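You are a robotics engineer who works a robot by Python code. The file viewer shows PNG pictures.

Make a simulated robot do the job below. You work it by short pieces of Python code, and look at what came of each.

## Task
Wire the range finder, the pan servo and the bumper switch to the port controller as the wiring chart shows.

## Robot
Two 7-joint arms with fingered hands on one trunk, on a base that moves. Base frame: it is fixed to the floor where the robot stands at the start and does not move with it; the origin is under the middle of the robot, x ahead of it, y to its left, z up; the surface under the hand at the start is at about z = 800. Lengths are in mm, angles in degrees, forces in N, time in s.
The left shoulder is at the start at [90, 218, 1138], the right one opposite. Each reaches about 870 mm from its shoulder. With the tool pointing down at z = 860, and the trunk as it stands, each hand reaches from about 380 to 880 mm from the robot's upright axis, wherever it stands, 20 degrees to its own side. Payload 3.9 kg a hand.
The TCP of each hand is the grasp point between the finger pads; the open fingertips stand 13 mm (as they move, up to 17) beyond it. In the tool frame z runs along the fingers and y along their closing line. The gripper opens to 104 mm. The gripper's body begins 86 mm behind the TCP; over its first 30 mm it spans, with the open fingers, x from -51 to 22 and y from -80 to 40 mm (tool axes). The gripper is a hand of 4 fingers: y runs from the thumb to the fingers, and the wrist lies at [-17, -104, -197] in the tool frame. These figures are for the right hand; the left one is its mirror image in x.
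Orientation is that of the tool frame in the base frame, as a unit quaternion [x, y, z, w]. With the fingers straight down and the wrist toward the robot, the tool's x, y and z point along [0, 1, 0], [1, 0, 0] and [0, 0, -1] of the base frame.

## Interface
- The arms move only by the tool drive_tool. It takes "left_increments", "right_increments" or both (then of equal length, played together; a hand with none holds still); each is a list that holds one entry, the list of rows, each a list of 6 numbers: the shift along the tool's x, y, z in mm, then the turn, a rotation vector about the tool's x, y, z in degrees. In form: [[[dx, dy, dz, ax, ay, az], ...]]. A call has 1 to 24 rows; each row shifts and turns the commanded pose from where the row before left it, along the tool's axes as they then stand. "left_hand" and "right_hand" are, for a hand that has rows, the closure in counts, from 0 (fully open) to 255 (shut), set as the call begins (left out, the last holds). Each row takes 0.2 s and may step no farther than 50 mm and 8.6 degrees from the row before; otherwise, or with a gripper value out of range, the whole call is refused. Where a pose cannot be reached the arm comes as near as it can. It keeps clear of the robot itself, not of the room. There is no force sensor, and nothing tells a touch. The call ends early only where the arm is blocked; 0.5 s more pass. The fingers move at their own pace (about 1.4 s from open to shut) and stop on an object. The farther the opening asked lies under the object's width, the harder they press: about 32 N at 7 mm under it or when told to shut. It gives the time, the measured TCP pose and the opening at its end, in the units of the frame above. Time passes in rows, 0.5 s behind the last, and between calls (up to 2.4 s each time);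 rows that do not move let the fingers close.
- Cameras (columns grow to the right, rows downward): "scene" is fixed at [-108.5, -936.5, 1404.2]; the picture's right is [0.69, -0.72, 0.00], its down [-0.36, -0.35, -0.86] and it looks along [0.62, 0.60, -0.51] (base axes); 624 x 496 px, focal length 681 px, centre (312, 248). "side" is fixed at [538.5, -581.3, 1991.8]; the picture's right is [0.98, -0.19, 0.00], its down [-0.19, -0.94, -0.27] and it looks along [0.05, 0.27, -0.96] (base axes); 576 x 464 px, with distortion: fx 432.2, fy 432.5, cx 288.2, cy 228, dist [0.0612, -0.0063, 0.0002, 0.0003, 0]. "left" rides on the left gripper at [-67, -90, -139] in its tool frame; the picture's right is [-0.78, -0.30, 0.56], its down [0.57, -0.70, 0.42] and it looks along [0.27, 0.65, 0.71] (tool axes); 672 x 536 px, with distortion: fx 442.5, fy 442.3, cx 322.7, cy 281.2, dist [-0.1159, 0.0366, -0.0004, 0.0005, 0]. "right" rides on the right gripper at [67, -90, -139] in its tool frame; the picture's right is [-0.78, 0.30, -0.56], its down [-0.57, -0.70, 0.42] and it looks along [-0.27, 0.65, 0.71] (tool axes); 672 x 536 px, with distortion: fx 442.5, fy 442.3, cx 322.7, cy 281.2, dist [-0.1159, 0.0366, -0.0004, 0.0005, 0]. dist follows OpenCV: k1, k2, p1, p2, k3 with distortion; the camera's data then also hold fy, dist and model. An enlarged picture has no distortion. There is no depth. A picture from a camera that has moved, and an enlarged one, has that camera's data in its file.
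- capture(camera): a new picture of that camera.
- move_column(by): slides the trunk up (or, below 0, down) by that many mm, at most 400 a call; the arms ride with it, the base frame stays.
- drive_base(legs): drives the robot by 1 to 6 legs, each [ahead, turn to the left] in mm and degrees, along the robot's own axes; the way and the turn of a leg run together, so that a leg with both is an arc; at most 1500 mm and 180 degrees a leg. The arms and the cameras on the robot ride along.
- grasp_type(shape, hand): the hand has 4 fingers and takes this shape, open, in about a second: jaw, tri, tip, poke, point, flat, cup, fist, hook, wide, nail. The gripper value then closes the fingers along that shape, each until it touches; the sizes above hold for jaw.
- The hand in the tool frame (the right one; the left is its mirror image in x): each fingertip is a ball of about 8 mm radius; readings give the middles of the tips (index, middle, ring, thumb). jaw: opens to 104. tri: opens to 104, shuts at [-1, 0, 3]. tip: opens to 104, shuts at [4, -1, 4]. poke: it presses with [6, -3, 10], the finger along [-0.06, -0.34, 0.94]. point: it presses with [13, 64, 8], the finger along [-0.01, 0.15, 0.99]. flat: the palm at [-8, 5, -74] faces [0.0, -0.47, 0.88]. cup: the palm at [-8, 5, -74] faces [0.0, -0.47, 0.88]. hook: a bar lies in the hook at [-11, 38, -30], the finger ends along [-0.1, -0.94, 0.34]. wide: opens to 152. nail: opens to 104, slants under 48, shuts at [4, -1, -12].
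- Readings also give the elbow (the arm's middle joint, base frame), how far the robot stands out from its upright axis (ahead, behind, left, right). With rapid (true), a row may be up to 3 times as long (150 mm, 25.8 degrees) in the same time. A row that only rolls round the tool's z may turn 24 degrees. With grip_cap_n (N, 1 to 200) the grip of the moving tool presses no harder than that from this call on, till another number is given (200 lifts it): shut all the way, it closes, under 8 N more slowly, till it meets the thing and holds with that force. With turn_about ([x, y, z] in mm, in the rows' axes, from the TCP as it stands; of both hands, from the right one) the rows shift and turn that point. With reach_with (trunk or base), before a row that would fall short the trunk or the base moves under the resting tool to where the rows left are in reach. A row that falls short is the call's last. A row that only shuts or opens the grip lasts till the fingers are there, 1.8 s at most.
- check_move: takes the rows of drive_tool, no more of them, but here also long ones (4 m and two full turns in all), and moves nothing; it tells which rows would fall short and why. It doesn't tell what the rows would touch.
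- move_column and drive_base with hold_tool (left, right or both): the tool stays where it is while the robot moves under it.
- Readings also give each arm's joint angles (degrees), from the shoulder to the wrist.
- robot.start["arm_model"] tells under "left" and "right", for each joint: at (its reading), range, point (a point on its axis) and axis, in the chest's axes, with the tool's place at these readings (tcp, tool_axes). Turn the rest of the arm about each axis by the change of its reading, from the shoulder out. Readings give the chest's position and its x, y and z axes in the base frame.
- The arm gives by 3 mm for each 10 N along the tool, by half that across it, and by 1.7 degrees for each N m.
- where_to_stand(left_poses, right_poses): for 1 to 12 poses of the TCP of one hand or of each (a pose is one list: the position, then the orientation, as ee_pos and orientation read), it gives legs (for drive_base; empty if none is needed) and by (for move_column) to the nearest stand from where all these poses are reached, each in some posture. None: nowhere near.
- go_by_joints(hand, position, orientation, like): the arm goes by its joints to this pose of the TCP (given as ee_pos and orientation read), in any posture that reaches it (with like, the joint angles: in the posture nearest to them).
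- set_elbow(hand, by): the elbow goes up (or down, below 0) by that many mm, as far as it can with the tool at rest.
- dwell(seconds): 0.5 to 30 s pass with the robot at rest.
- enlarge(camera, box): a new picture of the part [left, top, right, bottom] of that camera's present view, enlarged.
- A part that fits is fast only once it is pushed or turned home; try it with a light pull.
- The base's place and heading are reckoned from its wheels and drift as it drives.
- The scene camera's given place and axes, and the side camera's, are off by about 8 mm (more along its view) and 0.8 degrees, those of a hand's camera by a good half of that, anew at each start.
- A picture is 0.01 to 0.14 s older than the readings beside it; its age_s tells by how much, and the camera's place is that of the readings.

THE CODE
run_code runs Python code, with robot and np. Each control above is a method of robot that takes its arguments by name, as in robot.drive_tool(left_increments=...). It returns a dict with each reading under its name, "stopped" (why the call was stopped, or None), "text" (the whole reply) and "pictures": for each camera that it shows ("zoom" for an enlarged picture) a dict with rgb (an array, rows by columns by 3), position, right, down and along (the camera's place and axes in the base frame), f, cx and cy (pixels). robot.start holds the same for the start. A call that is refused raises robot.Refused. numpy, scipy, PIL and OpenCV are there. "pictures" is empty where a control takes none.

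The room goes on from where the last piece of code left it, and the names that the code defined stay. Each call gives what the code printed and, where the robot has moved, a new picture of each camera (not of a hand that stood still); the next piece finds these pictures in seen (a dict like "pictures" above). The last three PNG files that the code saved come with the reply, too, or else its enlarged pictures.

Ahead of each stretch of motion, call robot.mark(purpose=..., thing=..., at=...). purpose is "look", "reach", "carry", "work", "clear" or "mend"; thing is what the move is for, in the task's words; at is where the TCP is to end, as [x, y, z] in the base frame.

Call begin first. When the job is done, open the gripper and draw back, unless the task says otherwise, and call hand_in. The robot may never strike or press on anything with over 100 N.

Request:
begin()

```text
The code runs in /workdir/runs/start0.
t: 0.0
left_ee_pos: [574.9, 68.0, 1159.8]
left_orientation: [0.707, 0.708, -0.001, 0.0]
left_width: 103.8
left_shape: jaw
left_fingertips: [[-11.4, 59.2, 3.6], [11.8, 59.4, 3.5], [34.8, 59.7, -0.7], [-0.3, -59.8, 1.4]]
left_joint angles: [78.9, 45.7, -37.9, 109.2, 61.3, -108.8, 64.5]
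left_elbow: [354.7, 342.5, 1145.8]
right_ee_pos: [515.4, -328.9, 1130.4]
right_orientation: [0.708, 0.707, 0.001, -0.002]
right_width: 103.1
right_shape: jaw
right_fingertips: [[12.5, 59.2, 2.8], [-11.4, 59.1, 3.6], [-35.8, 59.7, -0.4], [0.3, -59.7, 1.1]]
right_joint angles: [48.7, 109.7, -23.6, 124.7, 96.5, -70.4, 42.0]
right_elbow: [103.7, -490.8, 1234.7]
trunk travel left (down, up): [-575.0, 365.0]
robot x, y, heading: [-0.1, -2.6, 0.2]
stands out: [652.0, 235.0, 417.0, 569.0]
chest position: [0.2, -0.1, 1122.0]
chest axes: [[1.0, 0.0, -0.0002], [0.0, 1.0, 0.0001], [0.0002, -0.0001, 1.0]]
at 0 s; pictures: scene, right, left, side
```

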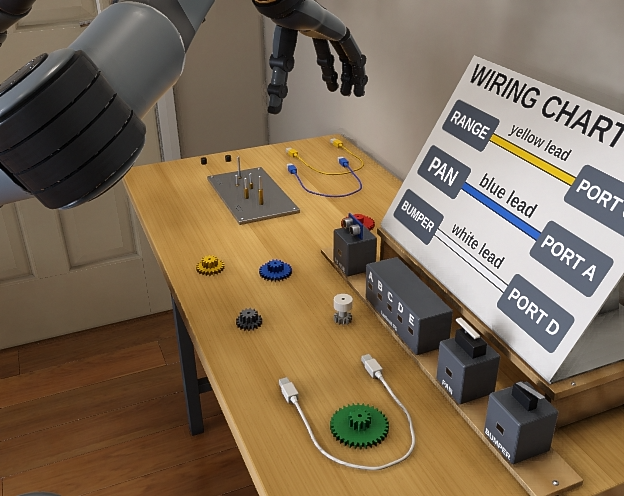

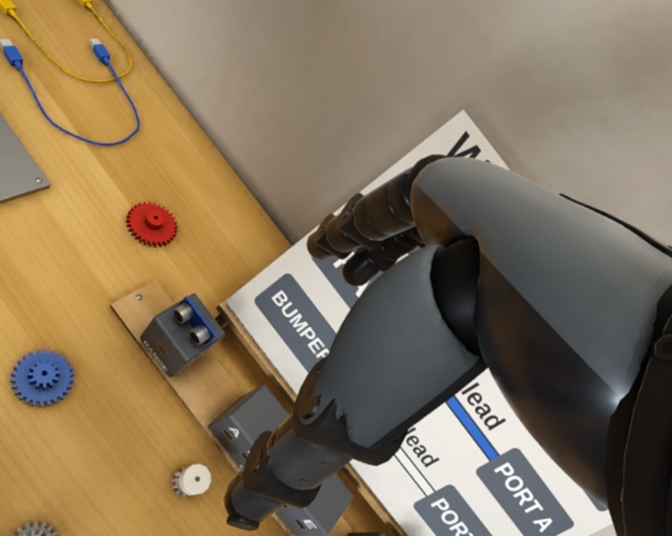

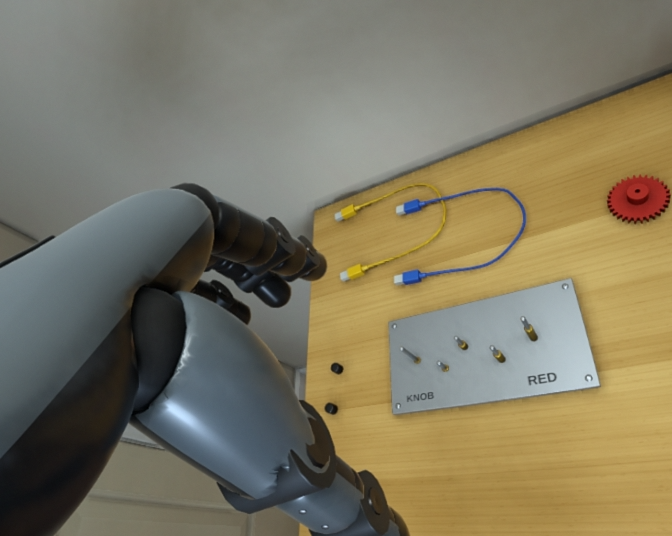

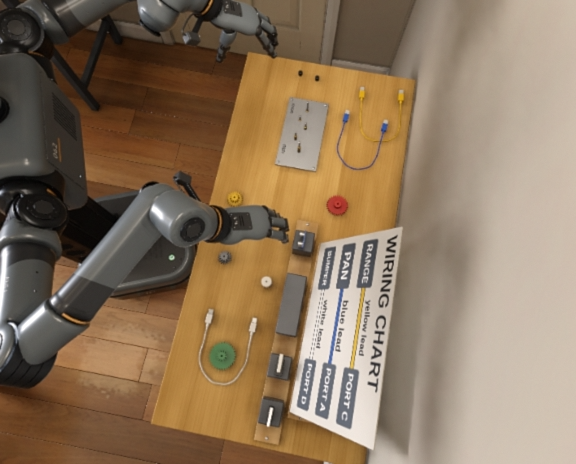

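```python
import numpy as np, cv2
from PIL import Image
print(robot.start.keys())
for k,v in robot.start.items():
    if k not in('pictures','text'): print(k,v)
for c,p in robot.start['pictures'].items():
    print(c,{k:(v if k!='rgb' else v.shape) for k,v in p.items()})
z1=robot.enlarge(camera='scene',box=[320,200,480,330])
z2=robot.enlarge(camera='scene',box=[420,310,590,470])
z3=robot.enlarge(camera='scene',box=[260,340,430,480])
print({k:(v if k!='rgb' else v.shape) for k,v in z1['pictures']['zoom'].items()})
```

```text
dict_keys(['stopped', 'text', 't', 'left_ee_pos', 'left_orientation', 'left_width', 'left_shape', 'left_fingertips', 'left_joint angles', 'left_elbow', 'right_ee_pos', 'right_orientation', 'right_width', 'right_shape', 'right_fingertips', 'right_joint angles', 'right_elbow', 'trunk travel left (down, up)', 'robot x, y, heading', 'stands out', 'chest position', 'chest axes', 'pictures', 'arm_model'])
stopped None
t 0.0
left_ee_pos [574.9, 68.0, 1159.8]
left_orientation [0.707, 0.708, -0.001, 0.0]
left_width 103.8
left_shape jaw
left_fingertips [[-11.4, 59.2, 3.6], [11.8, 59.4, 3.5], [34.8, 59.7, -0.7], [-0.3, -59.8, 1.4]]
left_joint angles [78.9, 45.7, -37.9, 109.2, 61.3, -108.8, 64.5]
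left_elbow [354.7, 342.5, 1145.8]
right_ee_pos [515.4, -328.9, 1130.4]
right_orientation [0.708, 0.707, 0.001, -0.002]
right_width 103.1
right_shape jaw
right_fingertips [[12.5, 59.2, 2.8], [-11.4, 59.1, 3.6], [-35.8, 59.7, -0.4], [0.3, -59.7, 1.1]]
right_joint angles [48.7, 109.7, -23.6, 124.7, 96.5, -70.4, 42.0]
right_elbow [103.7, -490.8, 1234.7]
trunk travel left (down, up) [-575.0, 365.0]
robot x, y, heading [-0.1, -2.6, 0.2]
stands out [652.0, 235.0, 417.0, 569.0]
chest position [0.2, -0.1, 1122.0]
chest axes [[1.0, 0.0, -0.0002], [0.0, 1.0, 0.0001], [0.0002, -0.0001, 1.0]]
arm_model {'left': {'at': [78.87, 45.71, -37.91, 109.24, 61.3, -108.84, 64.48], 'range': [[-66.0, 170.0], [-23.0, 147.0], [-147.0, 147.0], [2.0, 144.0], [-164.0, 164.0], [-115.0, 115.0], [-172.0, 172.0]], 'point': [[69.8, 153.6, 0.1], [90.0, 218.3, 15.9], [164.7, 262.2, 14.1], [352.4, 343.0, 25.5], [395.3, 256.9, 85.0], [470.1, 85.5, 235.1], [503.2, 85.5, 191.2]], 'axis': [[0.0001, -0.9554, -0.2954], [0.1929, -0.2899, 0.9374], [-0.8621, -0.5062, 0.0209], [0.2511, -0.4627, -0.8502], [-0.1314, 0.8539, -0.5035], [-0.7206, -0.4311, -0.5431], [-0.6019, 0.0001, 0.7986]], 'slides': [False, False, False, False, False, False, False], 'tcp': [574.5, 68.7, 38.6], 'tool_axes': [[-0.0002, 1.0, -0.0003], [1.0, 0.0002, 0.0001], [0.0001, -0.0003, -1.0]]}, 'right': {'at': [48.73, 109.72, -23.56, 124.75, 96.48, -70.39, 42.04], 'range': [[-66.0, 170.0], [-23.0, 147.0], [-147.0, 147.0], [2.0, 144.0], [-164.0, 164.0], [-115.0, 115.0], [-172.0, 172.0]], 'point': [[69.8, -153.4, 0.1], [85.2, -220.9, 6.8], [82.4, -302.9, 34.8], [102.6, -491.1, 112.5], [200.3, -443.9, 144.2], [409.8, -344.1, 204.6], [442.9, -344.0, 160.7]], 'axis': [[-0.0001, -0.9553, 0.2956], [-0.6595, -0.2222, -0.7181], [-0.0332, -0.9458, 0.3231], [-0.4247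, 0.306, 0.8521], [0.7623, 0.6286, 0.1542], [0.5332, -0.745, 0.4008], [0.6014, 0.0006, -0.799]], 'slides': [False, False, False, False, False, False, False], 'tcp': [514.2, -327.0, 8.1], 'tool_axes': [[0.0024, 1.0, 0.0025], [1.0, -0.0024, -0.0006], [-0.0006, 0.0025, -1.0]]}}
scene {'position': array([-108.5, -936.5, 1404.2]), 'right': array([ 0.6935, -0.7204,  0.    ]), 'down': array([-0.3642, -0.3506, -0.8628]), 'along': array([ 0.6216,  0.5984, -0.5055]), 'f': 681.4, 'cx': 312.0, 'cy': 248.0, 'age_s': 0.031, 'rgb': (496, 624, 3)}
right {'position': array([ 423.9, -261.5, 1268.9]), 'right': array([ 0.2956, -0.7772,  0.5555]), 'down': array([-0.7029, -0.5707, -0.4246]), 'along': array([ 0.6469, -0.265 , -0.715 ]), 'f': 442.5, 'cx': 322.7, 'cy': 281.2, 'fy': 442.3, 'dist': array([-0.1159,  0.0366, -0.0004,  0.0005,  0.    ]), 'model': 'radial', 'age_s': 0.043, 'rgb': (536, 672, 3)}
left {'position': array([ 484.8,    1.8, 1300.5]), 'right': array([-0.2966, -0.7764, -0.556 ]), 'down': array([-0.7014,  0.5723, -0.4249]), 'along': array([ 0.6481,  0.264 , -0.7144]), 'f': 442.5, 'cx': 322.7, 'cy': 281.2, 'fy': 442.3, 'dist': array([-0.1159,  0.0366, -0.0004,  0.0005,  0.    ]), 'model': 'radial', 'age_s': 0.028, 'rgb': (536, 672, 3)}
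side {'position': array([ 538.5, -581.3, 1991.8]), 'right': array([ 0.9811, -0.1934,  0.    ]), 'down': array([-0.1861, -0.9441, -0.272 ]), 'along': array([ 0.0526,  0.2669, -0.9623]), 'f': 432.2, 'cx': 288.2, 'cy': 228.0, 'fy': 432.5, 'dist': array([ 0.0612, -0.0063,  0.0002,  0.0003,  0.    ]), 'model': 'radial', 'age_s': 0.026, 'rgb': (464, 576, 3)}
{'position': array([-108.5, -936.5, 1404.2]), 'right': array([ 0.6935, -0.7204,  0.    ]), 'down': array([-0.3642, -0.3506, -0.8628]), 'along': array([ 0.6216,  0.5984, -0.5055]), 'f': 2599.7, 'cx': -23.8, 'cy': 183.1, 'age_s': 0.031, 'rgb': (496, 624, 3)}
at 0 s; pictures: 002_zoom.png, 003_zoom.png, 004_zoom.png
```

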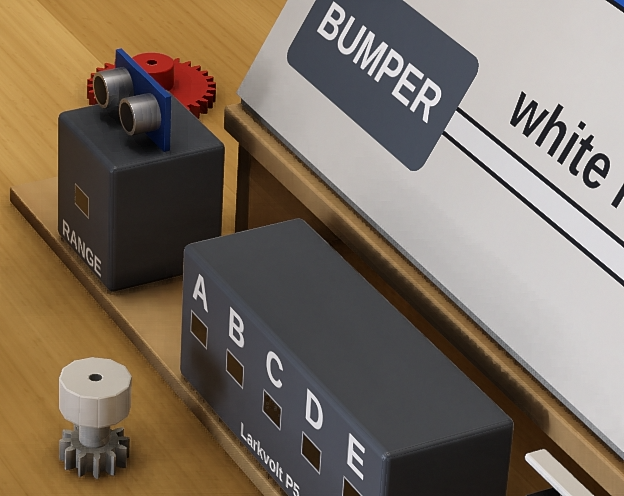

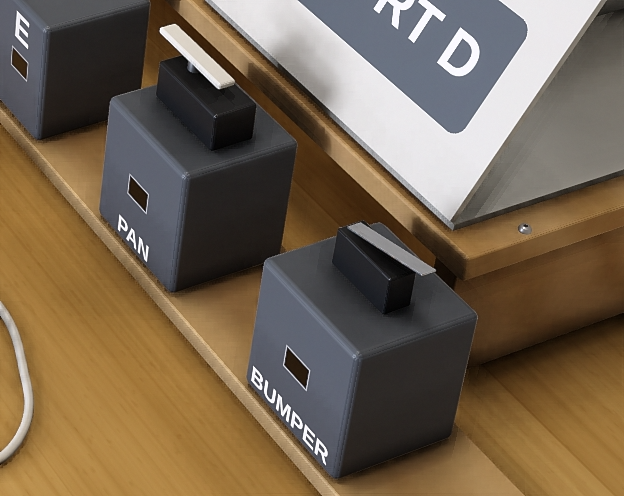

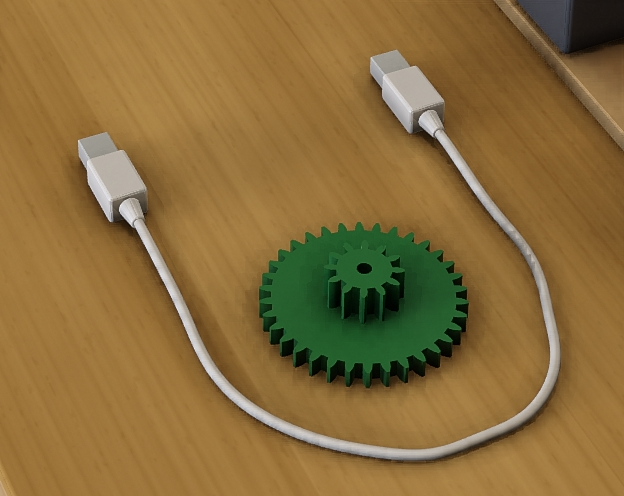

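```python
Z={}
Z['s_ctrl']=z1['pictures']['zoom'];Z['s_pb']=z2['pictures']['zoom'];Z['s_white']=z3['pictures']['zoom']
def zoom(cam,box,name):
    r=robot.enlarge(camera=cam,box=box); Z[name]=r['pictures']['zoom']; return Z[name]
zoom('side',[290,220,420,460],'t_chart')
zoom('side',[320,70,430,180],'t_leads')
zoom('scene',[270,120,374,204],'s_leads')
print(robot.start['text'])
```

```text
t: 0.0
left_ee_pos: [574.9, 68.0, 1159.8]
left_orientation: [0.707, 0.708, -0.001, 0.0]
left_width: 103.8
left_shape: jaw
left_fingertips: [[-11.4, 59.2, 3.6], [11.8, 59.4, 3.5], [34.8, 59.7, -0.7], [-0.3, -59.8, 1.4]]
left_joint angles: [78.9, 45.7, -37.9, 109.2, 61.3, -108.8, 64.5]
left_elbow: [354.7, 342.5, 1145.8]
right_ee_pos: [515.4, -328.9, 1130.4]
right_orientation: [0.708, 0.707, 0.001, -0.002]
right_width: 103.1
right_shape: jaw
right_fingertips: [[12.5, 59.2, 2.8], [-11.4, 59.1, 3.6], [-35.8, 59.7, -0.4], [0.3, -59.7, 1.1]]
right_joint angles: [48.7, 109.7, -23.6, 124.7, 96.5, -70.4, 42.0]
right_elbow: [103.7, -490.8, 1234.7]
trunk travel left (down, up): [-575.0, 365.0]
robot x, y, heading: [-0.1, -2.6, 0.2]
stands out: [652.0, 235.0, 417.0, 569.0]
chest position: [0.2, -0.1, 1122.0]
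chest axes: [[1.0, 0.0, -0.0002], [0.0, 1.0, 0.0001], [0.0002, -0.0001, 1.0]]
at 0 s; pictures: 005_zoom.png, 006_zoom.png, 007_zoom.png
```

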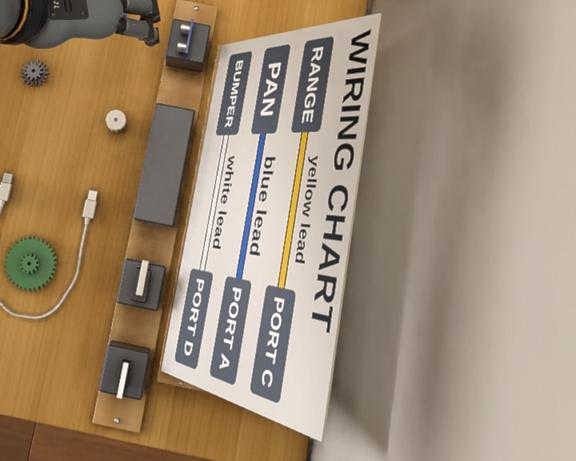

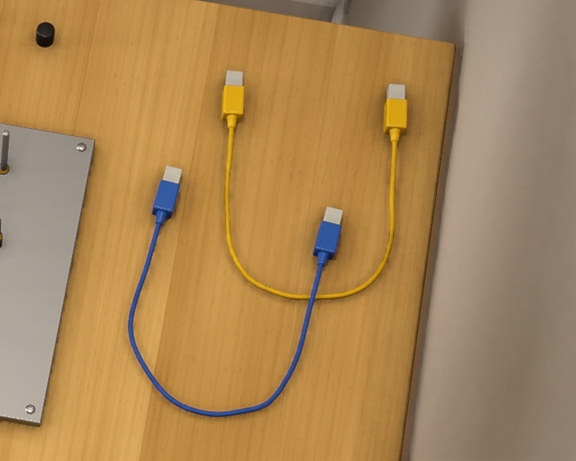

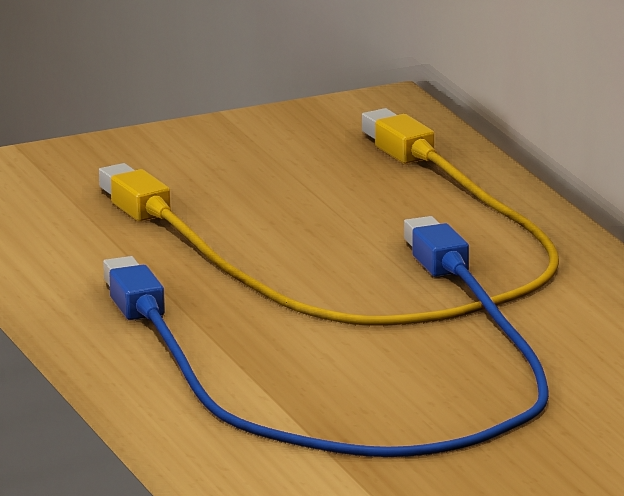

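```python
zoom('side',[180,290,300,400],'t_white')
zoom('side',[240,210,350,345],'t_ctrl')
zoom('side',[220,335,340,450],'t_pb')
```

```text
at 0 s; pictures: 008_zoom.png, 009_zoom.png, 010_zoom.png
```

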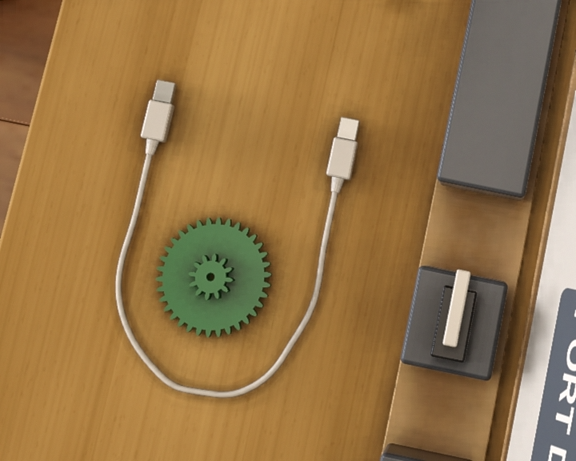

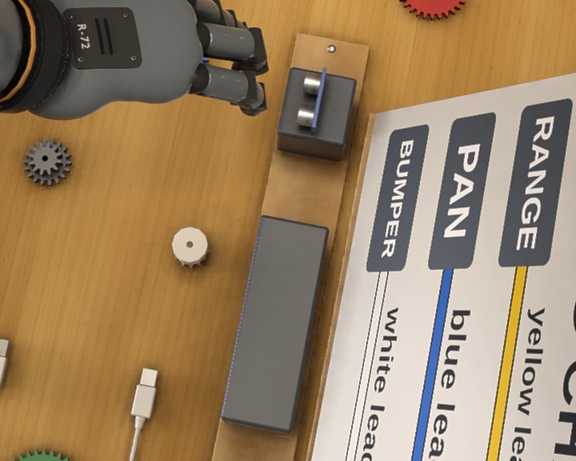

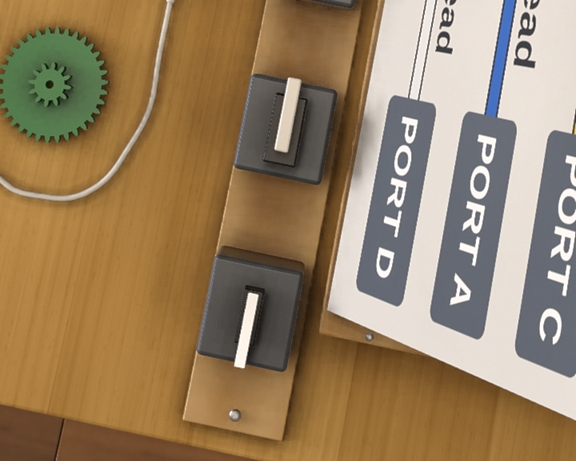

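```python
from scipy.spatial.transform import Rotation as Rot
np.set_printoptions(precision=1,suppress=True,linewidth=150)
def camR(p):
    R=np.array([p['right'],p['down'],p['along']]).T
    u,s,vt=np.linalg.svd(R); return u@vt
def ray(p,uv):
    K=np.array([[p['f'],0,p['cx']],[0,p.get('fy',p['f']),p['cy']],[0,0,1.]])
    d=p.get('dist',None)
    if d is None: n=np.array([(uv[0]-K[0,2])/K[0,0],(uv[1]-K[1,2])/K[1,1]])
    else: n=cv2.undistortPoints(np.array([[uv]],float),K,np.array(d,float))[0,0]
    v=camR(p)@np.array([n[0],n[1],1.]); return np.array(p['position'],float),v/np.linalg.norm(v)
def proj(p,X):
    X=np.atleast_2d(np.array(X,float)); c=(X-p['position'])@camR(p)
    K=np.array([[p['f'],0,p['cx']],[0,p.get('fy',p['f']),p['cy']],[0,0,1.]])
    d=p.get('dist',np.zeros(5))
    uv,_=cv2.projectPoints(c,np.zeros(3),np.zeros(3),K,np.array(d,float)); return uv[:,0,:]
def tri(obs):
    A=np.zeros((3,3));b=np.zeros(3);rs=[]
    for p,uv in obs:
        o,v=ray(p,uv);M=np.eye(3)-np.outer(v,v);A+=M;b+=M@o;rs.append((o,M))
    X=np.linalg.solve(A,b); return X,[round(float(np.linalg.norm(M@(X-o))),1) for o,M in rs]
def onz(p,uv,z):
    o,v=ray(p,uv); return o+v*(z-o[2])/v[2]
S0=robot.start['pictures']
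print('white1',tri([(Z['s_white'],(110,172)),(Z['t_white'],(157,120))]))
print('white2',tri([(Z['s_white'],(413,88)),(Z['t_white'],(343,158))]))
print('green',tri([(Z['s_white'],(364,268)),(Z['t_white'],(210,277))]))
print('knob',tri([(Z['s_ctrl'],(95,377)),(Z['t_ctrl'],(190,244))]))
print('y1',tri([(Z['s_leads'],(141,182)),(Z['t_leads'],(233,99))]))
print('y2',tri([(Z['s_leads'],(405,126)),(Z['t_leads'],(396,112))]))
print('b1',tri([(Z['s_leads'],(137,279)),(Z['t_leads'],(167,196))]))
print('b2',tri([(Z['s_leads'],(441,237)),(Z['t_leads'],(328,237))]))
print('ctrl TL front',tri([(Z['s_ctrl'],(185,245)),(Z['t_ctrl'],(261,216))]))
print('ctrl TL back',tri([(Z['s_ctrl'],(301,219)),(Z['t_ctrl'],(328,228))]))
print('ctrl TR front',tri([(Z['s_ctrl'],(388,455)),(Z['t_ctrl'],(223,418))]))
print('ctrl TR back',tri([(Z['s_ctrl'],(512,420)),(Z['t_ctrl'],(293,430))]))
print('pan TR front',tri([(Z['s_pb'],(186,172)),(Z['t_pb'],(236,166))]))
print('pan TL front',tri([(Z['s_pb'],(110,98)),(Z['t_pb'],(253,75))]))
print('bump TR front',tri([(Z['s_pb'],(358,354)),(Z['t_pb'],(198,354))]))
print('bump TL front',tri([(Z['s_pb'],(265,260)),(Z['t_pb'],(215,255))]))
print('range TR front',tri([(Z['s_ctrl'],(114,170)),(Z['t_ctrl'],(279,134))]))
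print('range TL front',tri([(Z['s_ctrl'],(60,114)),(Z['t_ctrl'],(291,68))]))
```

```text
white1 (array([ 346.3, -457.8,  809.5]), [1.2, 1.2])
white2 (array([ 458.5, -504.7,  808.2]), [0.2, 0.2])
green (array([ 366.3, -559.4,  817.3]), [0.4, 0.4])
knob (array([ 516.5, -396.2,  834.8]), [1.5, 1.5])
y1 (array([916. , 121.3, 804.4]), [8.1, 8.1])
y2 (array([1031.5,   87.3,  804.1]), [8.5, 8.5])
b1 (array([849. ,  53.9, 804.4]), [6.6, 6.6])
b2 (array([955.5,  -1.5, 804.8]), [7.1, 7.1])
ctrl TL front (array([ 574.5, -390.8,  866.3]), [1.7, 1.7])
ctrl TL back (array([ 623.2, -410. ,  865.2]), [2.1, 2.1])
ctrl TR front (array([ 517.2, -532.1,  866.4]), [0.4, 0.4])
ctrl TR back (array([ 566.2, -550.5,  865.2]), [0.4, 0.4])
pan TR front (array([ 476.6, -628.2,  868.1]), [0.5, 0.5])
pan TL front (array([ 496.3, -578.9,  866.3]), [0.2, 0.2])
bump TR front (array([ 435.8, -725.7,  868.1]), [1.2, 1.2])
bump TL front (array([ 455.6, -675.5,  866.9]), [0.0, 0.0])
range TR front (array([ 600.8, -330.2,  865.2]), [1.9, 1.9])
range TL front (array([ 621.1, -280.4,  864.8]), [2.8, 2.8])
at 0 s; pictures: none, as the robot has not moved
```

```python
zoom('scene',[325,255,429,338],'s6_ports')
zoom('scene',[345,340,397,381],'s12_w2')
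zoom('scene',[365,270,425,335],'s12_ports')
```

```text
at 0 s; pictures: 011_zoom.png, 012_zoom.png, 013_zoom.png
```

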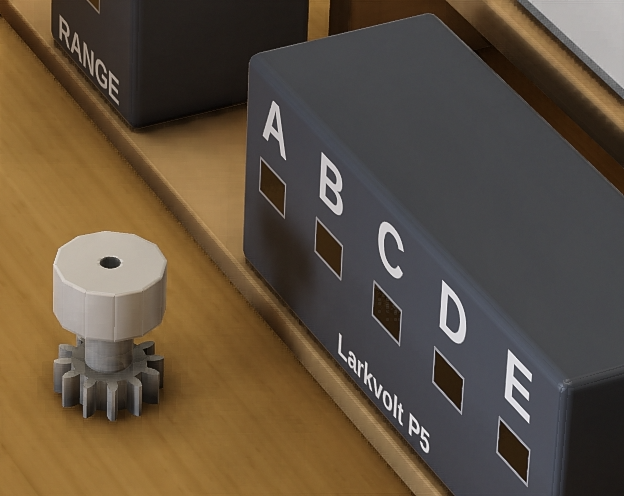

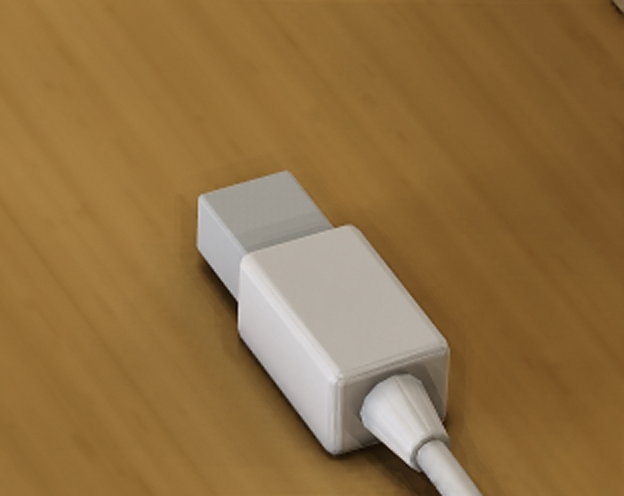

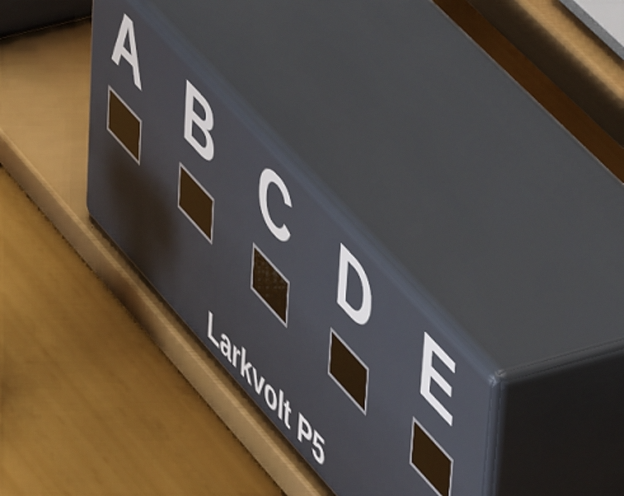

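```python
zoom('left',[320,170,540,310],'l_leads')
zoom('right',[100,260,300,420],'r_range')
zoom('right',[150,370,360,536],'r_ctrl')
```

```text
at 0 s; pictures: 014_zoom.png, 015_zoom.png, 016_zoom.png
```

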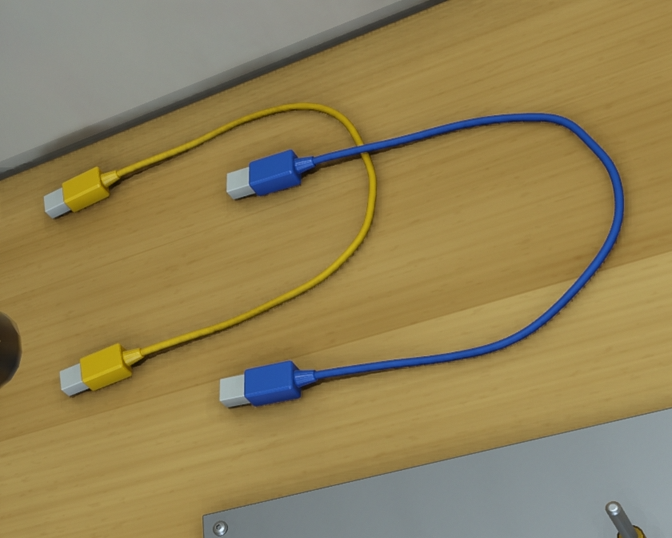

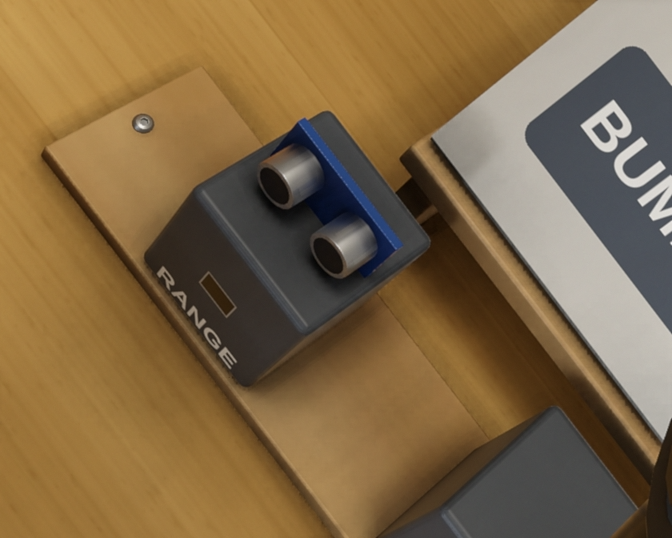

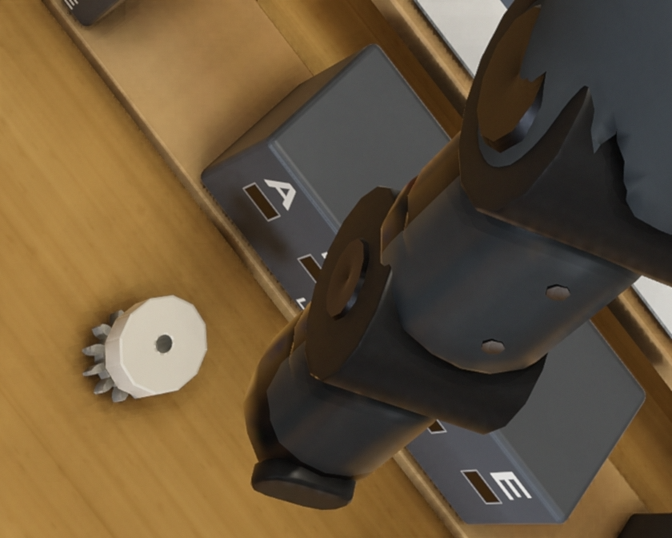

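```python
feat={
'red':tri([(S0['side'],(337,204)),(S0['right'],(155,217)),(S0['left'],(637,190))])[0],
'blue':tri([(S0['scene'],(275,264)),(S0['right'],(44,373))])[0],
'yel':tri([(S0['scene'],(210,259)),(S0['side'],(235,198))])[0],
'grey':tri([(S0['scene'],(249,313)),(S0['side'],(224,257))])[0],
'green':np.array([366.3,-559.4,817.3]),
'knob':np.array([516.5,-396.2,834.8]),
'sc_rowL':tri([(S0['side'],(306,224)),(S0['right'],(139,297))])[0],
'sc_rowR':tri([(S0['side'],(269,438)),(S0['scene'],(556,483))])[0],
'pl1':tri([(S0['side'],(316,169)),(S0['left'],(565,286))])[0],
'pl2':tri([(S0['side'],(278,162)),(S0['left'],(589,378))])[0],
'pl3':tri([(S0['side'],(291,100)),(S0['left'],(399,405))])[0],
'pl4':tri([(S0['side'],(326,105)),(S0['left'],(395,326))])[0],
}
for k,v in feat.items(): print(k,v)
import io,contextlib
def crop_at(cam,X,half=20,base=None):
    p=base if base is not None else S0[cam]
    uv=proj(p,X)[0]; H,W=p['rgb'].shape[:2]
    if not(0<uv[0]<W and 0<uv[1]<H): return None
    w=W/6;h=H/6
    l=int(np.clip(uv[0]-w/2,0,W-w-1));t=int(np.clip(uv[1]-h/2,0,H-h-1))
    return robot.enlarge(camera=cam,box=[l,t,int(l+w),int(t+h)])['pictures']['zoom']
CR={}
def montage(items,name,S=200,sc=1,cols=6):
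    tiles=[]
    for lab,p,X in items:
        uv=proj(p,X)[0]; x0,y0=int(uv[0]-S/2/sc),int(uv[1]-S/2/sc)
        im=Image.fromarray(p['rgb']).crop((x0,y0,x0+S//sc,y0+S//sc)).resize((S,S),Image.BICUBIC)
        a=np.array(im); cv2.putText(a,lab,(2,12),0,0.42,(0,255,255),1); tiles.append(a); CR[lab]=(p,x0,y0,sc,len(tiles)-1)
    while len(tiles)%cols: tiles.append(np.zeros_like(tiles[0]))
    M=np.vstack([np.hstack(tiles[i:i+cols]) for i in range(0,len(tiles),cols)])
    Image.fromarray(M).save(name)
items=[]
for k,X in feat.items():
    for cam in ['scene','side','left','right']:
        p=crop_at(cam,X)
        if p is not None: items.append((k+'/'+cam,p,X))
print(len(items))
montage(items[:20],'m1.png',cols=5); montage(items[20:],'m2.png',cols=5)
```

```text
red [ 755.4 -205.4  814.3]
blue [ 545.7 -214.5  802.6]
yel [ 471.3 -139.1  814.9]
grey [ 413.2 -304.   816.9]
green [ 366.3 -559.4  817.3]
knob [ 516.5 -396.2  834.8]
sc_rowL [ 658.4 -245.4  805.6]
sc_rowR [ 451.3 -772.7  800.9]
pl1 [721.5 -82.1 784.6]
pl2 [615.1 -39.6 792. ]
pl3 [694.1 154.3 803.2]
pl4 [795.8 116.1 799.3]
34
at 0 s; pictures: m1.png, m2.png
```

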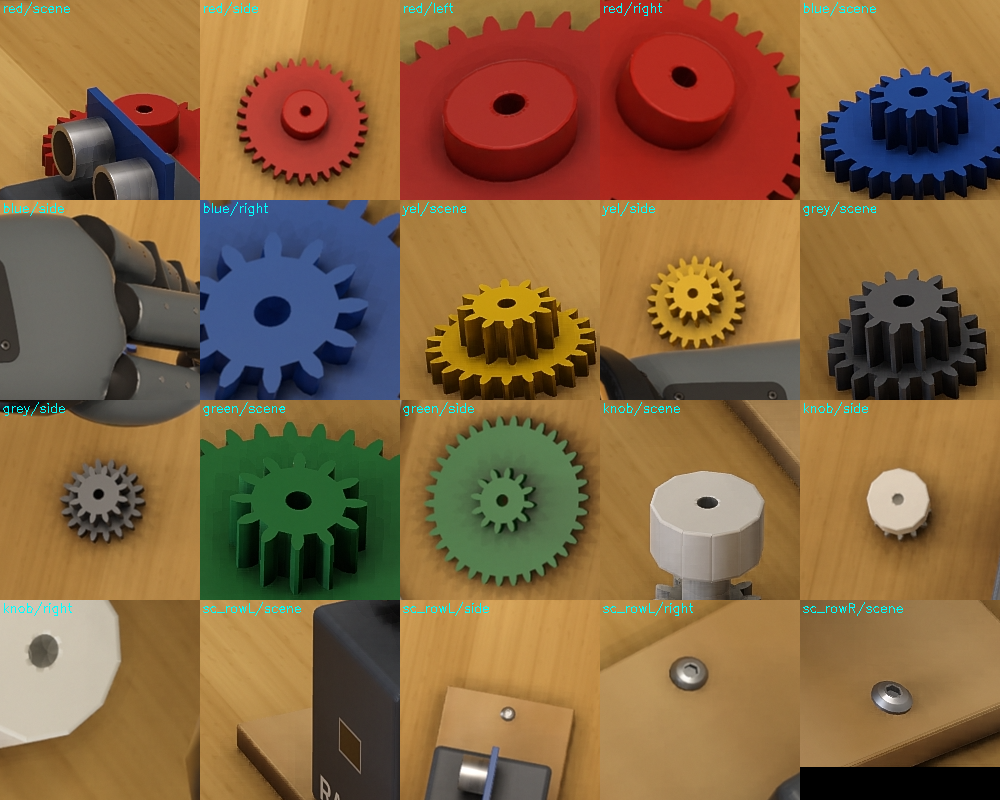

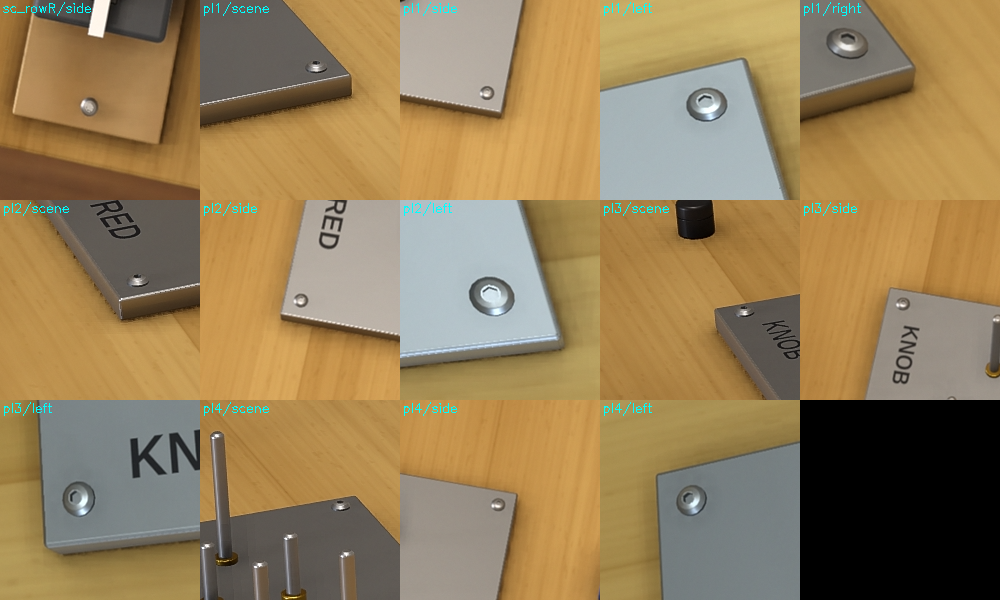

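```python
from scipy.optimize import least_squares
picks={'red/scene':(144,109),'red/side':(105,111),'red/left':(109,103),'red/right':(84,76),'blue/scene':(118,92),'blue/right':(72,111),
'yel/scene':(106,103),'yel/side':(92,93),'grey/scene':(103,101),'grey/side':(98,94),'green/scene':(98,99),'green/side':(102,100),
'knob/scene':(107,102),'knob/side':(97,99),'knob/right':(43,51),'sc_rowL/side':(108,114),'sc_rowL/right':(90,71),'sc_rowR/scene':(93,92),
'sc_rowR/side':(89,106),'pl1/scene':(116,63),'pl1/side':(87,93),'pl1/left':(106,101),'pl1/right':(48,39),'pl2/scene':(138,77),'pl2/side':(101,100),
'pl2/left':(90,92),'pl3/scene':(144,108),'pl3/side':(102,103),'pl3/left':(75,96),'pl4/scene':(140,102),'pl4/side':(98,105),'pl4/left':(88,97)}
OBS=[]  # (landmark, cam, picture, uv, epoch)
for lab,uv in picks.items():
    p,x0,y0,sc,_=CR[lab]; k,cam=lab.split('/'); OBS.append((k,cam,p,(x0+uv[0]/sc,y0+uv[1]/sc),0))
# socket centres
OBS+= [('sR','scene',Z['s_ctrl'],(81.7,201.5),0),('sR','right',Z['r_range'],(217.5,294.5),0),
       ('sA','scene',Z['s12_ports'],(124.3,124.5),0),('sA','right',Z['r_ctrl'],(261.5,202),0),
       ('sE','scene',Z['s12_ports'],(431.5,460),0),('sE','right',Z['r_ctrl'],(481,487),0)]
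CAL={c:np.zeros(6) for c in ['scene','side','left','right']}
def corr(p,cam,d=None):
    d=CAL[cam] if d is None else d
    R=camR(p); q=dict(p); R2=R@Rot.from_rotvec(np.radians(d[3:])).as_matrix()
    q['position']=np.array(p['position'])+R@d[:3]; q['right'],q['down'],q['along']=R2.T; return q
def ba():
    L=sorted({o[0] for o in OBS}); cams=list(CAL)
    X0=[tri([(corr(o[2],o[1]),o[3]) for o in OBS if o[0]==k])[0] for k in L]
    def f(x):
        C={c:x[6*i:6*i+6] for i,c in enumerate(cams)}; P=dict(zip(L,x[24:].reshape(-1,3))); r=[]
        for k,cam,p,uv,e in OBS:
            q=corr(p,cam,C[cam]); o,v=ray(q,uv); d=P[k]-o; dist=d@v; e3=d-dist*v
            r+=list(e3@camR(q)[:,:2]/ (0.15+dist*0.0003))
        for c in cams:
            s=(5,0.5) if c in('scene','side') else (2.7,0.28)
            r+=list(C[c][:3]/s[0])+list(C[c][3:]/s[1])
        g=[P[k][2] for k in('red','blue','yel','grey','green')][1:]; r+=list((np.array(g)-np.mean(g))/0.3)
        g=[P[k][2] for k in('pl1','pl2','pl3','pl4')]; r+=list((np.array(g)-np.mean(g))/0.3)
        g=[P[k][2] for k in('sR','sA','sE')]; r+=list((np.array(g)-np.mean(g))/0.3)
        r.append((P['sc_rowL'][2]-P['sc_rowR'][2])/0.3)
        return np.array(r)
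    s=least_squares(f,np.concatenate([CAL[c] for c in cams]+X0))
    for i,c in enumerate(cams): CAL[c]=s.x[6*i:6*i+6]
    print('cost',s.cost,'max',np.abs(s.fun).max()); return dict(zip(L,s.x[24:].reshape(-1,3)))
LM=ba()
for c in CAL: print(c,np.round(CAL[c],2).tolist())
for k,v in LM.items(): print(k,v)
d=LM['sc_rowL']-LM['sc_rowR']; print(np.degrees(np.arctan2(d[0],d[1])),np.linalg.norm(d))
d=LM['sR']-LM['sE']; print(np.degrees(np.arctan2(d[0],d[1])),np.linalg.norm(d))
```

```text
cost 10.850699512168742 max 1.6743605984015457
scene [5.42, 3.78, 2.19, 0.41, -0.84, 0.27]
side [-0.32, -2.75, 2.16, 0.27, 0.01, 0.37]
left [-1.4, -0.44, 2.33, -0.05, -0.16, -0.27]
right [1.27, 2.11, -3.57, -0.2, 0.25, 0.46]
blue [ 537.5 -215.   814.8]
green [ 366.2 -549.   814.8]
grey [ 413.4 -290.3  814.8]
knob [ 516.  -385.8  834.1]
pl1 [714.9 -77.1 805.7]
pl2 [617.2 -36.3 805.7]
pl3 [698.8 160.  805.8]
pl4 [797.  119.1 805.7]
red [ 758.1 -203.3  814.7]
sA [ 566.9 -394.9  835.8]
sE [ 520.7 -505.8  835.8]
sR [ 609.3 -293.3  835.7]
sc_rowL [ 662.  -243.5  804.9]
sc_rowR [ 445.2 -763.2  804.9]
yel [ 470.3 -124.7  814.8]
22.64050621120472 563.0890775816591
22.62447703997549 230.24814028530741
at 0 s; pictures: none, as the robot has not moved
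```

```python
TH=np.radians(-22.63)
U=np.array([np.cos(TH),np.sin(TH),0]);V=np.array([-np.sin(TH),np.cos(TH),0]);W=np.array([0,0,1.]);RT=np.array([U,V,W]).T
toT=lambda X:np.array(X)@RT
toB=lambda X:np.array(X)@RT.T
for k,v in LM.items(): print(k,toT(v))
def onplane(p,uv,n,c):
    o,v=ray(p,uv); return o+v*(c-o@n)/(v@n)
sc=lambda n:corr(Z[n],'scene'); sd=lambda n:corr(Z[n],'side')
uF=np.mean([toT(LM[k])[0] for k in('sA','sE','sR')]); print('face',uF)
for n,pic,pts in [('A','s12_ports',[(108,86),(141,122),(140,164),(108,127)]),('B','s12_ports',[(179,162),(213,201),(212,243),(178,203)]),('C','s12_ports',[(252,243),(289,284),(287,326),(251,285)]),('D','s12_ports',[(330,328),(368,371),(366,415),(328,370)]),
   ('PAN','s_pb',[(129,175),(149,194),(147,215),(127,195)]),('BUMP','s_pb',[(286,345),(310,368),(307,390),(284,366)]),('RANGE','s_ctrl',[(75,184),(88,198),(89,219),(75,205)])]:
    P=np.array([toT(onplane(sc(pic),q,U,uF)) for q in pts]); print(n,P.mean(0),'w',(P[0,1]+P[3,1]-P[1,1]-P[2,1])/2,'h',(P[0,2]+P[1,2]-P[2,2]-P[3,2])/2)
T3=lambda a,b:(lambda r:(toT(r[0]),r[1]))(tri([a,b]))
print('white1',T3((sc('s_white'),(110,172)),(sd('t_white'),(157,120))))
print('white2',T3((sc('s_white'),(413,88)),(sd('t_white'),(343,158))))
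print('y1',T3((sc('s_leads'),(141,182)),(sd('t_leads'),(233,99))))
print('y2',T3((sc('s_leads'),(405,126)),(sd('t_leads'),(396,112))))
print('b1',T3((sc('s_leads'),(137,279)),(sd('t_leads'),(167,196))))
print('b2',T3((sc('s_leads'),(441,237)),(sd('t_leads'),(328,237))))
print('ctrl TL front',T3((sc('s_ctrl'),(185,245)),(sd('t_ctrl'),(261,216))))
print('ctrl TR back',T3((sc('s_ctrl'),(512,420)),(sd('t_ctrl'),(293,430))))
zt=808.5
for n,q in dict(bFL=(242,256),bFR=(352,224),bBR=(448,344),bBL=(334,381),tFL=(200,196),tFR=(289,171)).items():
    print(n,toT(onz(sc('s12_w2'),q,zt if n[0]=='b' else zt-1.5)))
for n,q in dict(corner1=(246,52),corner2=(152,423),corner3=(415,79)).items(): print(n,toT(onz(corr(S0['side'],'side'),q,797)))
def cordlen(p,pts):
    P=np.array([toT(onz(p,q,800)) for q in pts]); return np.linalg.norm(np.diff(P,axis=0),axis=1).sum(),P[:,:2].round()
print(cordlen(sd('t_white'),[(152,140),(143,190),(124,245),(118,290),(128,330),(150,365),(175,386),(220,395),(250,387),(280,360),(315,303),(327,235),(339,178)]))
print(cordlen(sd('t_leads'),[(232,115),(228,180),(229,245),(243,275),(275,293),(320,297),(360,290),(382,268),(392,230),(395,128)]))
print(cordlen(sd('t_leads'),[(162,212),(147,265),(131,315),(135,350),(155,385),(180,405),(220,414),(260,406),(282,388),(302,345),(324,253)]))
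```

```text
blue [578.8   8.4 814.8]
green [ 549.2 -365.8  814.8]
grey [ 493.3 -108.9  814.8]
knob [ 624.7 -157.6  834.1]
pl1 [689.5 203.9 805.7]
pl2 [583.6 204.  805.7]
pl3 [583.4 416.6 805.8]
pl4 [689.8 416.6 805.7]
red [778.  104.  814.7]
sA [ 675.2 -146.4  835.8]
sE [ 675.3 -266.5  835.8]
sR [675.2 -36.2 835.7]
sc_rowL [704.7  29.9 804.9]
sc_rowR [ 704.6 -533.2  804.9]
yel [482.   65.9 814.8]
face 675.2443762432725
A [ 675.2 -146.2  835.7] w 14.06106991960442 h 9.522774840894442
B [ 675.2 -176.3  835.8] w 14.05527520674083 h 9.420419394079943
C [ 675.2 -206.2  835.6] w 14.357823960018521 h 9.423758537624167
D [ 675.2 -236.2  835.5] w 14.258650348848377 h 9.519758559055106
PAN [ 675.2 -361.7  835. ] w 14.559373858765667 h 10.534617090684947
BUMP [ 675.2 -467.   835.7] w 13.871839024869132 h 10.133894428833457
RANGE [675.2 -36.1 835.4] w 13.751965449670934 h 10.063258569123889
white1 (array([ 491.4, -279.5,  807.2]), [1.6, 1.6])
white2 (array([ 613. , -280.1,  806.5]), [0.6, 0.6])
y1 (array([793.5, 476.3, 807.2]), [0.7, 0.7])
y2 (array([913.1, 488.6, 807. ]), [0.8, 0.8])
b1 (array([757.7, 388. , 806.7]), [0.1, 0.1])
b2 (array([877.2, 377.1, 807.1]), [0.3, 0.3])
ctrl TL front (array([ 676.4, -130.3,  865.6]), [0.2, 0.2])
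ctrl TR back (array([ 730. , -281.7,  863.7]), [0.6, 0.6])
bFL [ 604.6 -270.6  808.5]
bFR [ 618.5 -270.6  808.5]
bBR [ 618.6 -293.3  808.5]
bBL [ 604.2 -293.8  808.5]
tFL [ 605.9 -257.6  807. ]
tFR [ 617.2 -257.7  807. ]
corner1 [404.5 562.3 797. ]
corner2 [ 414.5 -553.9  797. ]
corner3 [948.8 565.6 797. ]
(np.float64(350.2846707260811), array([[ 491., -293.],
       [ 493., -324.],
       [ 490., -359.],
       [ 493., -385.],
       [ 505., -407.],
       [ 523., -425.],
       [ 541., -433.],
       [ 569., -433.],
       [ 586., -425.],
       [ 601., -406.],
       [ 615., -369.],
       [ 613., -328.],
       [ 613., -293.]]))
(np.float64(363.1976321108899), array([[795., 468.],
       [800., 414.],
       [808., 361.],
       [822., 339.],
       [846., 330.],
       [879., 333.],
       [906., 344.],
       [919., 364.],
       [923., 396.],
       [915., 480.]]))
(np.float64(359.32068896002977), array([[756., 378.],
       [752., 334.],
       [748., 292.],
       [755., 266.],
       [773., 242.],
       [793., 230.],
       [822., 229.],
       [848., 240.],
       [862., 257.],
       [871., 293.],
       [877., 368.]]))
at 0 s; pictures: none, as the robot has not moved
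```

```python
AM=robot.start['arm_model']
def fk(hand,q,allpts=False):
    m=AM[hand]; R=np.eye(3); t=np.zeros(3); pts=[];axs=[]
    for i in range(7):
        a=np.array(m['axis'][i]);a/=np.linalg.norm(a); p=np.array(m['point'][i])
        pts.append(R@p+t); axs.append(R@a)
        Ri=Rot.from_rotvec(a*np.radians(q[i]-m['at'][i])).as_matrix()
        t=R@(p-Ri@p)+t; R=R@Ri
    P=R@np.array(m['tcp'])+t; Rt=R@np.array(m['tool_axes']).T
    return (P,Rt,np.array(pts),np.array(axs)) if allpts else (P,Rt)
def ik(hand,P,Rt,q0,it=60,mid=0.02):
    rg=np.array(AM[hand]['range']); q=np.array(q0,float); c=rg.mean(1); h=(rg[:,1]-rg[:,0])/2
    for k in range(it):
        p,R,pts,axs=fk(hand,q,True)
        e=np.r_[P-p,200*Rot.from_matrix(Rt@R.T).as_rotvec()]
        J=np.vstack([np.cross(axs,p-pts).T,200*axs.T])
        Ji=J.T@np.linalg.inv(J@J.T+25*np.eye(6)); g=-((q-c)/h)**5*0.3
        dq=Ji@e+(np.eye(7)-np.linalg.pinv(J)@J)@g*(k<it-8)
        dq*=min(1,0.3/np.abs(dq).max()); q=np.clip(q+np.degrees(dq),rg[:,0],rg[:,1])
    p,R=fk(hand,q); err=np.linalg.norm(np.r_[P-p,200*Rot.from_matrix(Rt@R.T).as_rotvec()])
    return q,err,np.min(np.minimum(q-rg[:,0],rg[:,1]-q))
def Rleft(psi,lean,roll=0):
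    # plug axis at psi (deg, from u), hand leaning back over the cord by lean; in table axes
    a=np.array([np.cos(np.radians(psi)),np.sin(np.radians(psi)),0]); z=np.array([0,0,-1.]); y=np.cross(z,a)
    R=np.array([a,y,z]).T
    return R@Rot.from_euler('x',roll,degrees=True).as_matrix()@Rot.from_euler('y',lean,degrees=True).as_matrix()
print(Rleft(0,30).round(2).tolist())
poses={'w2':((612,-282,808),90),'BUMP':((660,-467,838),0),'w1':((491,-282,808),90),'D':((660,-236,838),0),'b1':((757,388,808),85),'y1':((793,476,808),95),'bup':((700,300,1260),60),'lay':((500,-100,1200),-40),'PAN':((660,-362,838),0),'p2':((480,-150,808),135),'p3':((520,-30,808),135),'R':((660,-36,838),0)}
def test(bu,bv,head,dz,lean=30,verbose=False):
    Rb=Rot.from_euler('z',head,degrees=True).as_matrix(); o=np.array([bu,bv,1122+dz]); out=[]
    for k,(P,psi) in poses.items():
        q,e,m=ik('left',Rb.T@(np.array(P)-o),Rb.T@Rleft(psi,lean),AM['left']['at'],it=40)
        out.append(round(m) if e<2 else -round(e))
        if verbose: print(k,q,round(e,1),round(m))
    return out
print(list(poses))
import time;t0=time.time()
for head,d in [(-20,150),(-30,150),(-45,150),(-30,200),(-45,220),(-20,220),(0,150)]:
    bu,bv=d*np.cos(np.radians(head)),d*np.sin(np.radians(head))
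    for dz in(0,100): print(head,d,dz,test(bu,bv,head,dz))
print(time.time()-t0)
```

```text
[[0.87, 0.0, 0.5], [0.0, -1.0, 0.0], [0.5, 0.0, -0.87]]
['w2', 'BUMP', 'w1', 'D', 'b1', 'y1', 'bup', 'lay', 'PAN', 'p2', 'p3', 'R']
-20 150 0 [21, 31, 20, 24, 34, 48, 16, 6, 47, 21, 16, 5]
-20 150 100 [18, 23, 15, 36, 46, 59, 18, -48, 45, 17, 16, 18]
-30 150 0 [21, 50, 25, 15, 37, 44, 9, 5, 34, 15, 5, 3]
-30 150 100 [18, 44, 20, 27, 34, 44, 18, -62, 46, 10, 14, 19]
-45 150 0 [16, 37, 17, 8, 41, 44, 3, 6, 20, 6, -48, -8]
-45 150 100 [15, 49, 16, 21, 36, 41, 13, -61, 32, 5, 7, 6]
-30 200 0 [23, 45, 28, 6, 32, 43, 6, 1, 24, 11, -22, -66]
-30 200 100 [18, 48, 21, 20, 31, 39, 15, -106, 36, 3, 7, 17]
-45 220 0 [12, 22, 6, 3, 40, 42, 1, 4, 7, -37, -135, -62]
-45 220 100 [11, 34, 15, 14, 34, 39, 12, -75, 20, -11, -4, -71]
-20 220 0 [24, 36, 17, 12, 25, 41, 9, -10, 34, 14, 6, -46]
-20 220 100 [18, 29, 12, 25, 30, 40, 9, -119, 46, 8, 4, 10]
0 150 0 [-101, -338, -114, 39, 37, 54, 29, 20, 14, 7, 25, 21]
0 150 100 [-349, -204, -229, 33, 51, 63, 18, 9, 4, -4, 21, 32]
5.038488864898682
at 0 s; pictures: none, as the robot has not moved
```

```python
zoom('side',[0,130,250,330],'t_base')
zoom('scene',[0,0,400,320],'s_left')
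sdc=corr(S0['side'],'side')
for q in [(195,250),(188,280),(150,183),(110,295),(180,190)]: print(q,onz(sdc,q,200),onz(sdc,q,100))
```

```text
(195, 250) [232.3 -88.5 200. ] [215.2 -61.1 100. ]
(188, 280) [ 186.2 -209.3  200. ] [ 166.5 -188.7  100. ]
(150, 183) [ 81.8 252.1 200. ] [ 56.2 298.5 100. ]
(110, 295) [-131.6 -205.8  200. ] [-169. -185.  100.]
(180, 190) [206.2 193.5 200. ] [187.6 236.6 100. ]
at 0 s; pictures: 051_zoom.png, 052_zoom.png
```

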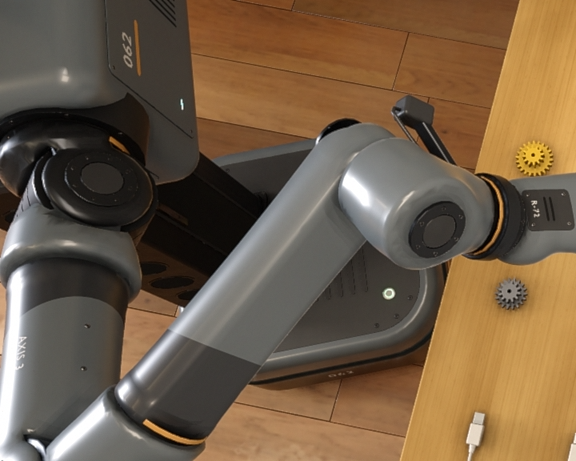

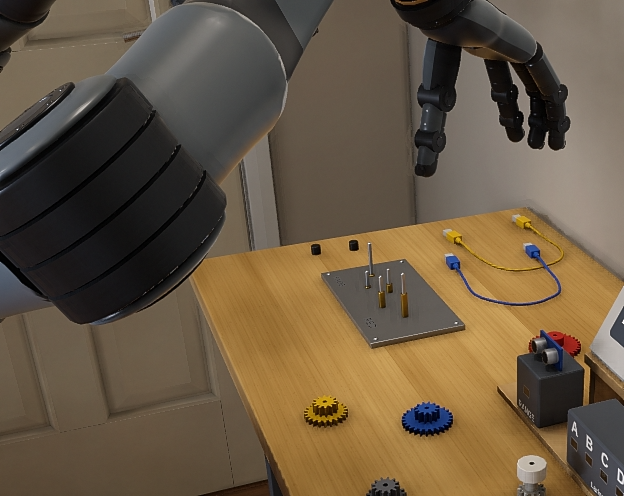

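```python
poses['lay']=((560,-60,1120),-35); poses['knob']=((625,-157,828),0)
print(list(poses))
for head,d in [(-15,60),(-20,0),(-30,0),(-20,60),(-30,60),(-20,100),(-25,100),(-15,120)]:
    bu,bv=d*np.cos(np.radians(head)),d*np.sin(np.radians(head))
    for dz in(0,80): print(head,d,dz,test(bu,bv,head,dz))
# chart corners
for a,b in [((472,56),(402,227)),((382,228),(323,243)),((551,384),(291,409))]:
    print(T3((corr(S0['scene'],'scene'),a),(sdc,b)))
# right arm rest poses
for P,yaw,tilt in [((300,-400,950),0,0),((250,-420,900),0,20),((200,-400,800),0,20),((250,-450,1000),-30,20),((250,-450,950),-20,30)]:
    R=Rot.from_euler('z',yaw,degrees=True).as_matrix()@Rot.from_euler('y',-tilt,degrees=True).as_matrix()@np.array([[0,1,0],[1,0,0],[0,0,-1.]])
    q,e,m=ik('right',np.array(P)-[0,0,1122],R,AM['right']['at']); print(P,q,round(e,1),round(m),fk('right',q,True)[2][3]+[0,0,1122])
```

```text
['w2', 'BUMP', 'w1', 'D', 'b1', 'y1', 'bup', 'lay', 'PAN', 'p2', 'p3', 'R', 'knob']
-15 60 0 [7, -47, 14, 48, 49, 63, 29, 21, 35, 18, 22, 24, 31]
-15 60 80 [-76, -92, 7, 53, 59, 61, 34, 15, 29, 17, 20, 33, 40]
-20 0 0 [-16, -96, 19, 58, 60, 57, 29, 30, 35, 15, 19, 33, 39]
-20 0 80 [-40, -129, 9, 54, 69, 42, 41, 24, 26, 14, 18, 41, 48]
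-30 0 0 [21, -19, 20, 47, 56, 63, 24, 24, 52, 18, 17, 26, 30]
-30 0 80 [13, -28, 18, 55, 65, 50, 28, 18, 46, 18, 18, 34, 39]
-20 60 0 [20, 14, 20, 43, 47, 64, 29, 18, 44, 20, 21, 21, 26]
-20 60 80 [8, -44, 17, 51, 57, 63, 32, 12, 38, 19, 20, 29, 36]
-30 60 0 [20, 40, 22, 33, 43, 54, 16, 14, 55, 22, 18, 15, 18]
-30 60 80 [19, 32, 19, 41, 46, 60, 22, 8, 55, 22, 18, 24, 28]
-20 100 0 [20, 25, 22, 34, 40, 59, 21, 10, 47, 23, 24, 13, 19]
-20 100 80 [20, 17, 17, 43, 50, 70, 27, 4, 42, 23, 21, 22, 29]
-25 100 0 [20, 36, 23, 29, 42, 52, 17, 9, 51, 24, 20, 11, 15]
-25 100 80 [19, 29, 19, 38, 46, 58, 23, 3, 51, 21, 19, 20, 25]
-15 120 0 [18, 17, 14, 36, 38, 56, 25, 9, 40, 23, 26, 13, 20]
-15 120 80 [10, 5, 9, 44, 47, 66, 25, 3, 35, 22, 23, 22, 29]
(array([ 898.6,  -35.1, 1130.7]), [2.2, 2.2])
(array([755.1, -30.8, 861.4]), [0.1, 0.1])
(array([ 750.8, -451.8,  863. ]), [2.4, 2.4])
(300, -400, 950) [ 63.7 147.  -87.6 144.   93.  -25.5  16.4] 93.5 0 [ -56.7 -428.4 1274.1]
(250, -420, 900) [  4.1 147.  -88.1 144.   93.9  52.5  -1.3] 96.9 0 [  60.8 -405.5 1348.1]
(200, -400, 800) [ -7.7 135.4 -88.5 144.   98.6  64.6 -22.1] 102.3 0 [  82.6 -447.4 1306.3]
(250, -450, 1000) [  57.7  147.  -128.9  144.   -32.    14.3  102.1] 294.7 0 [ -64.2 -424.8 1271.7]
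(250, -450, 950) [ 24.2 147.  -97.9 144.  115.   47.5 -11.3] 131.1 0 [   7.9 -409.4 1335. ]
at 0 s; pictures: none, as the robot has not moved
```

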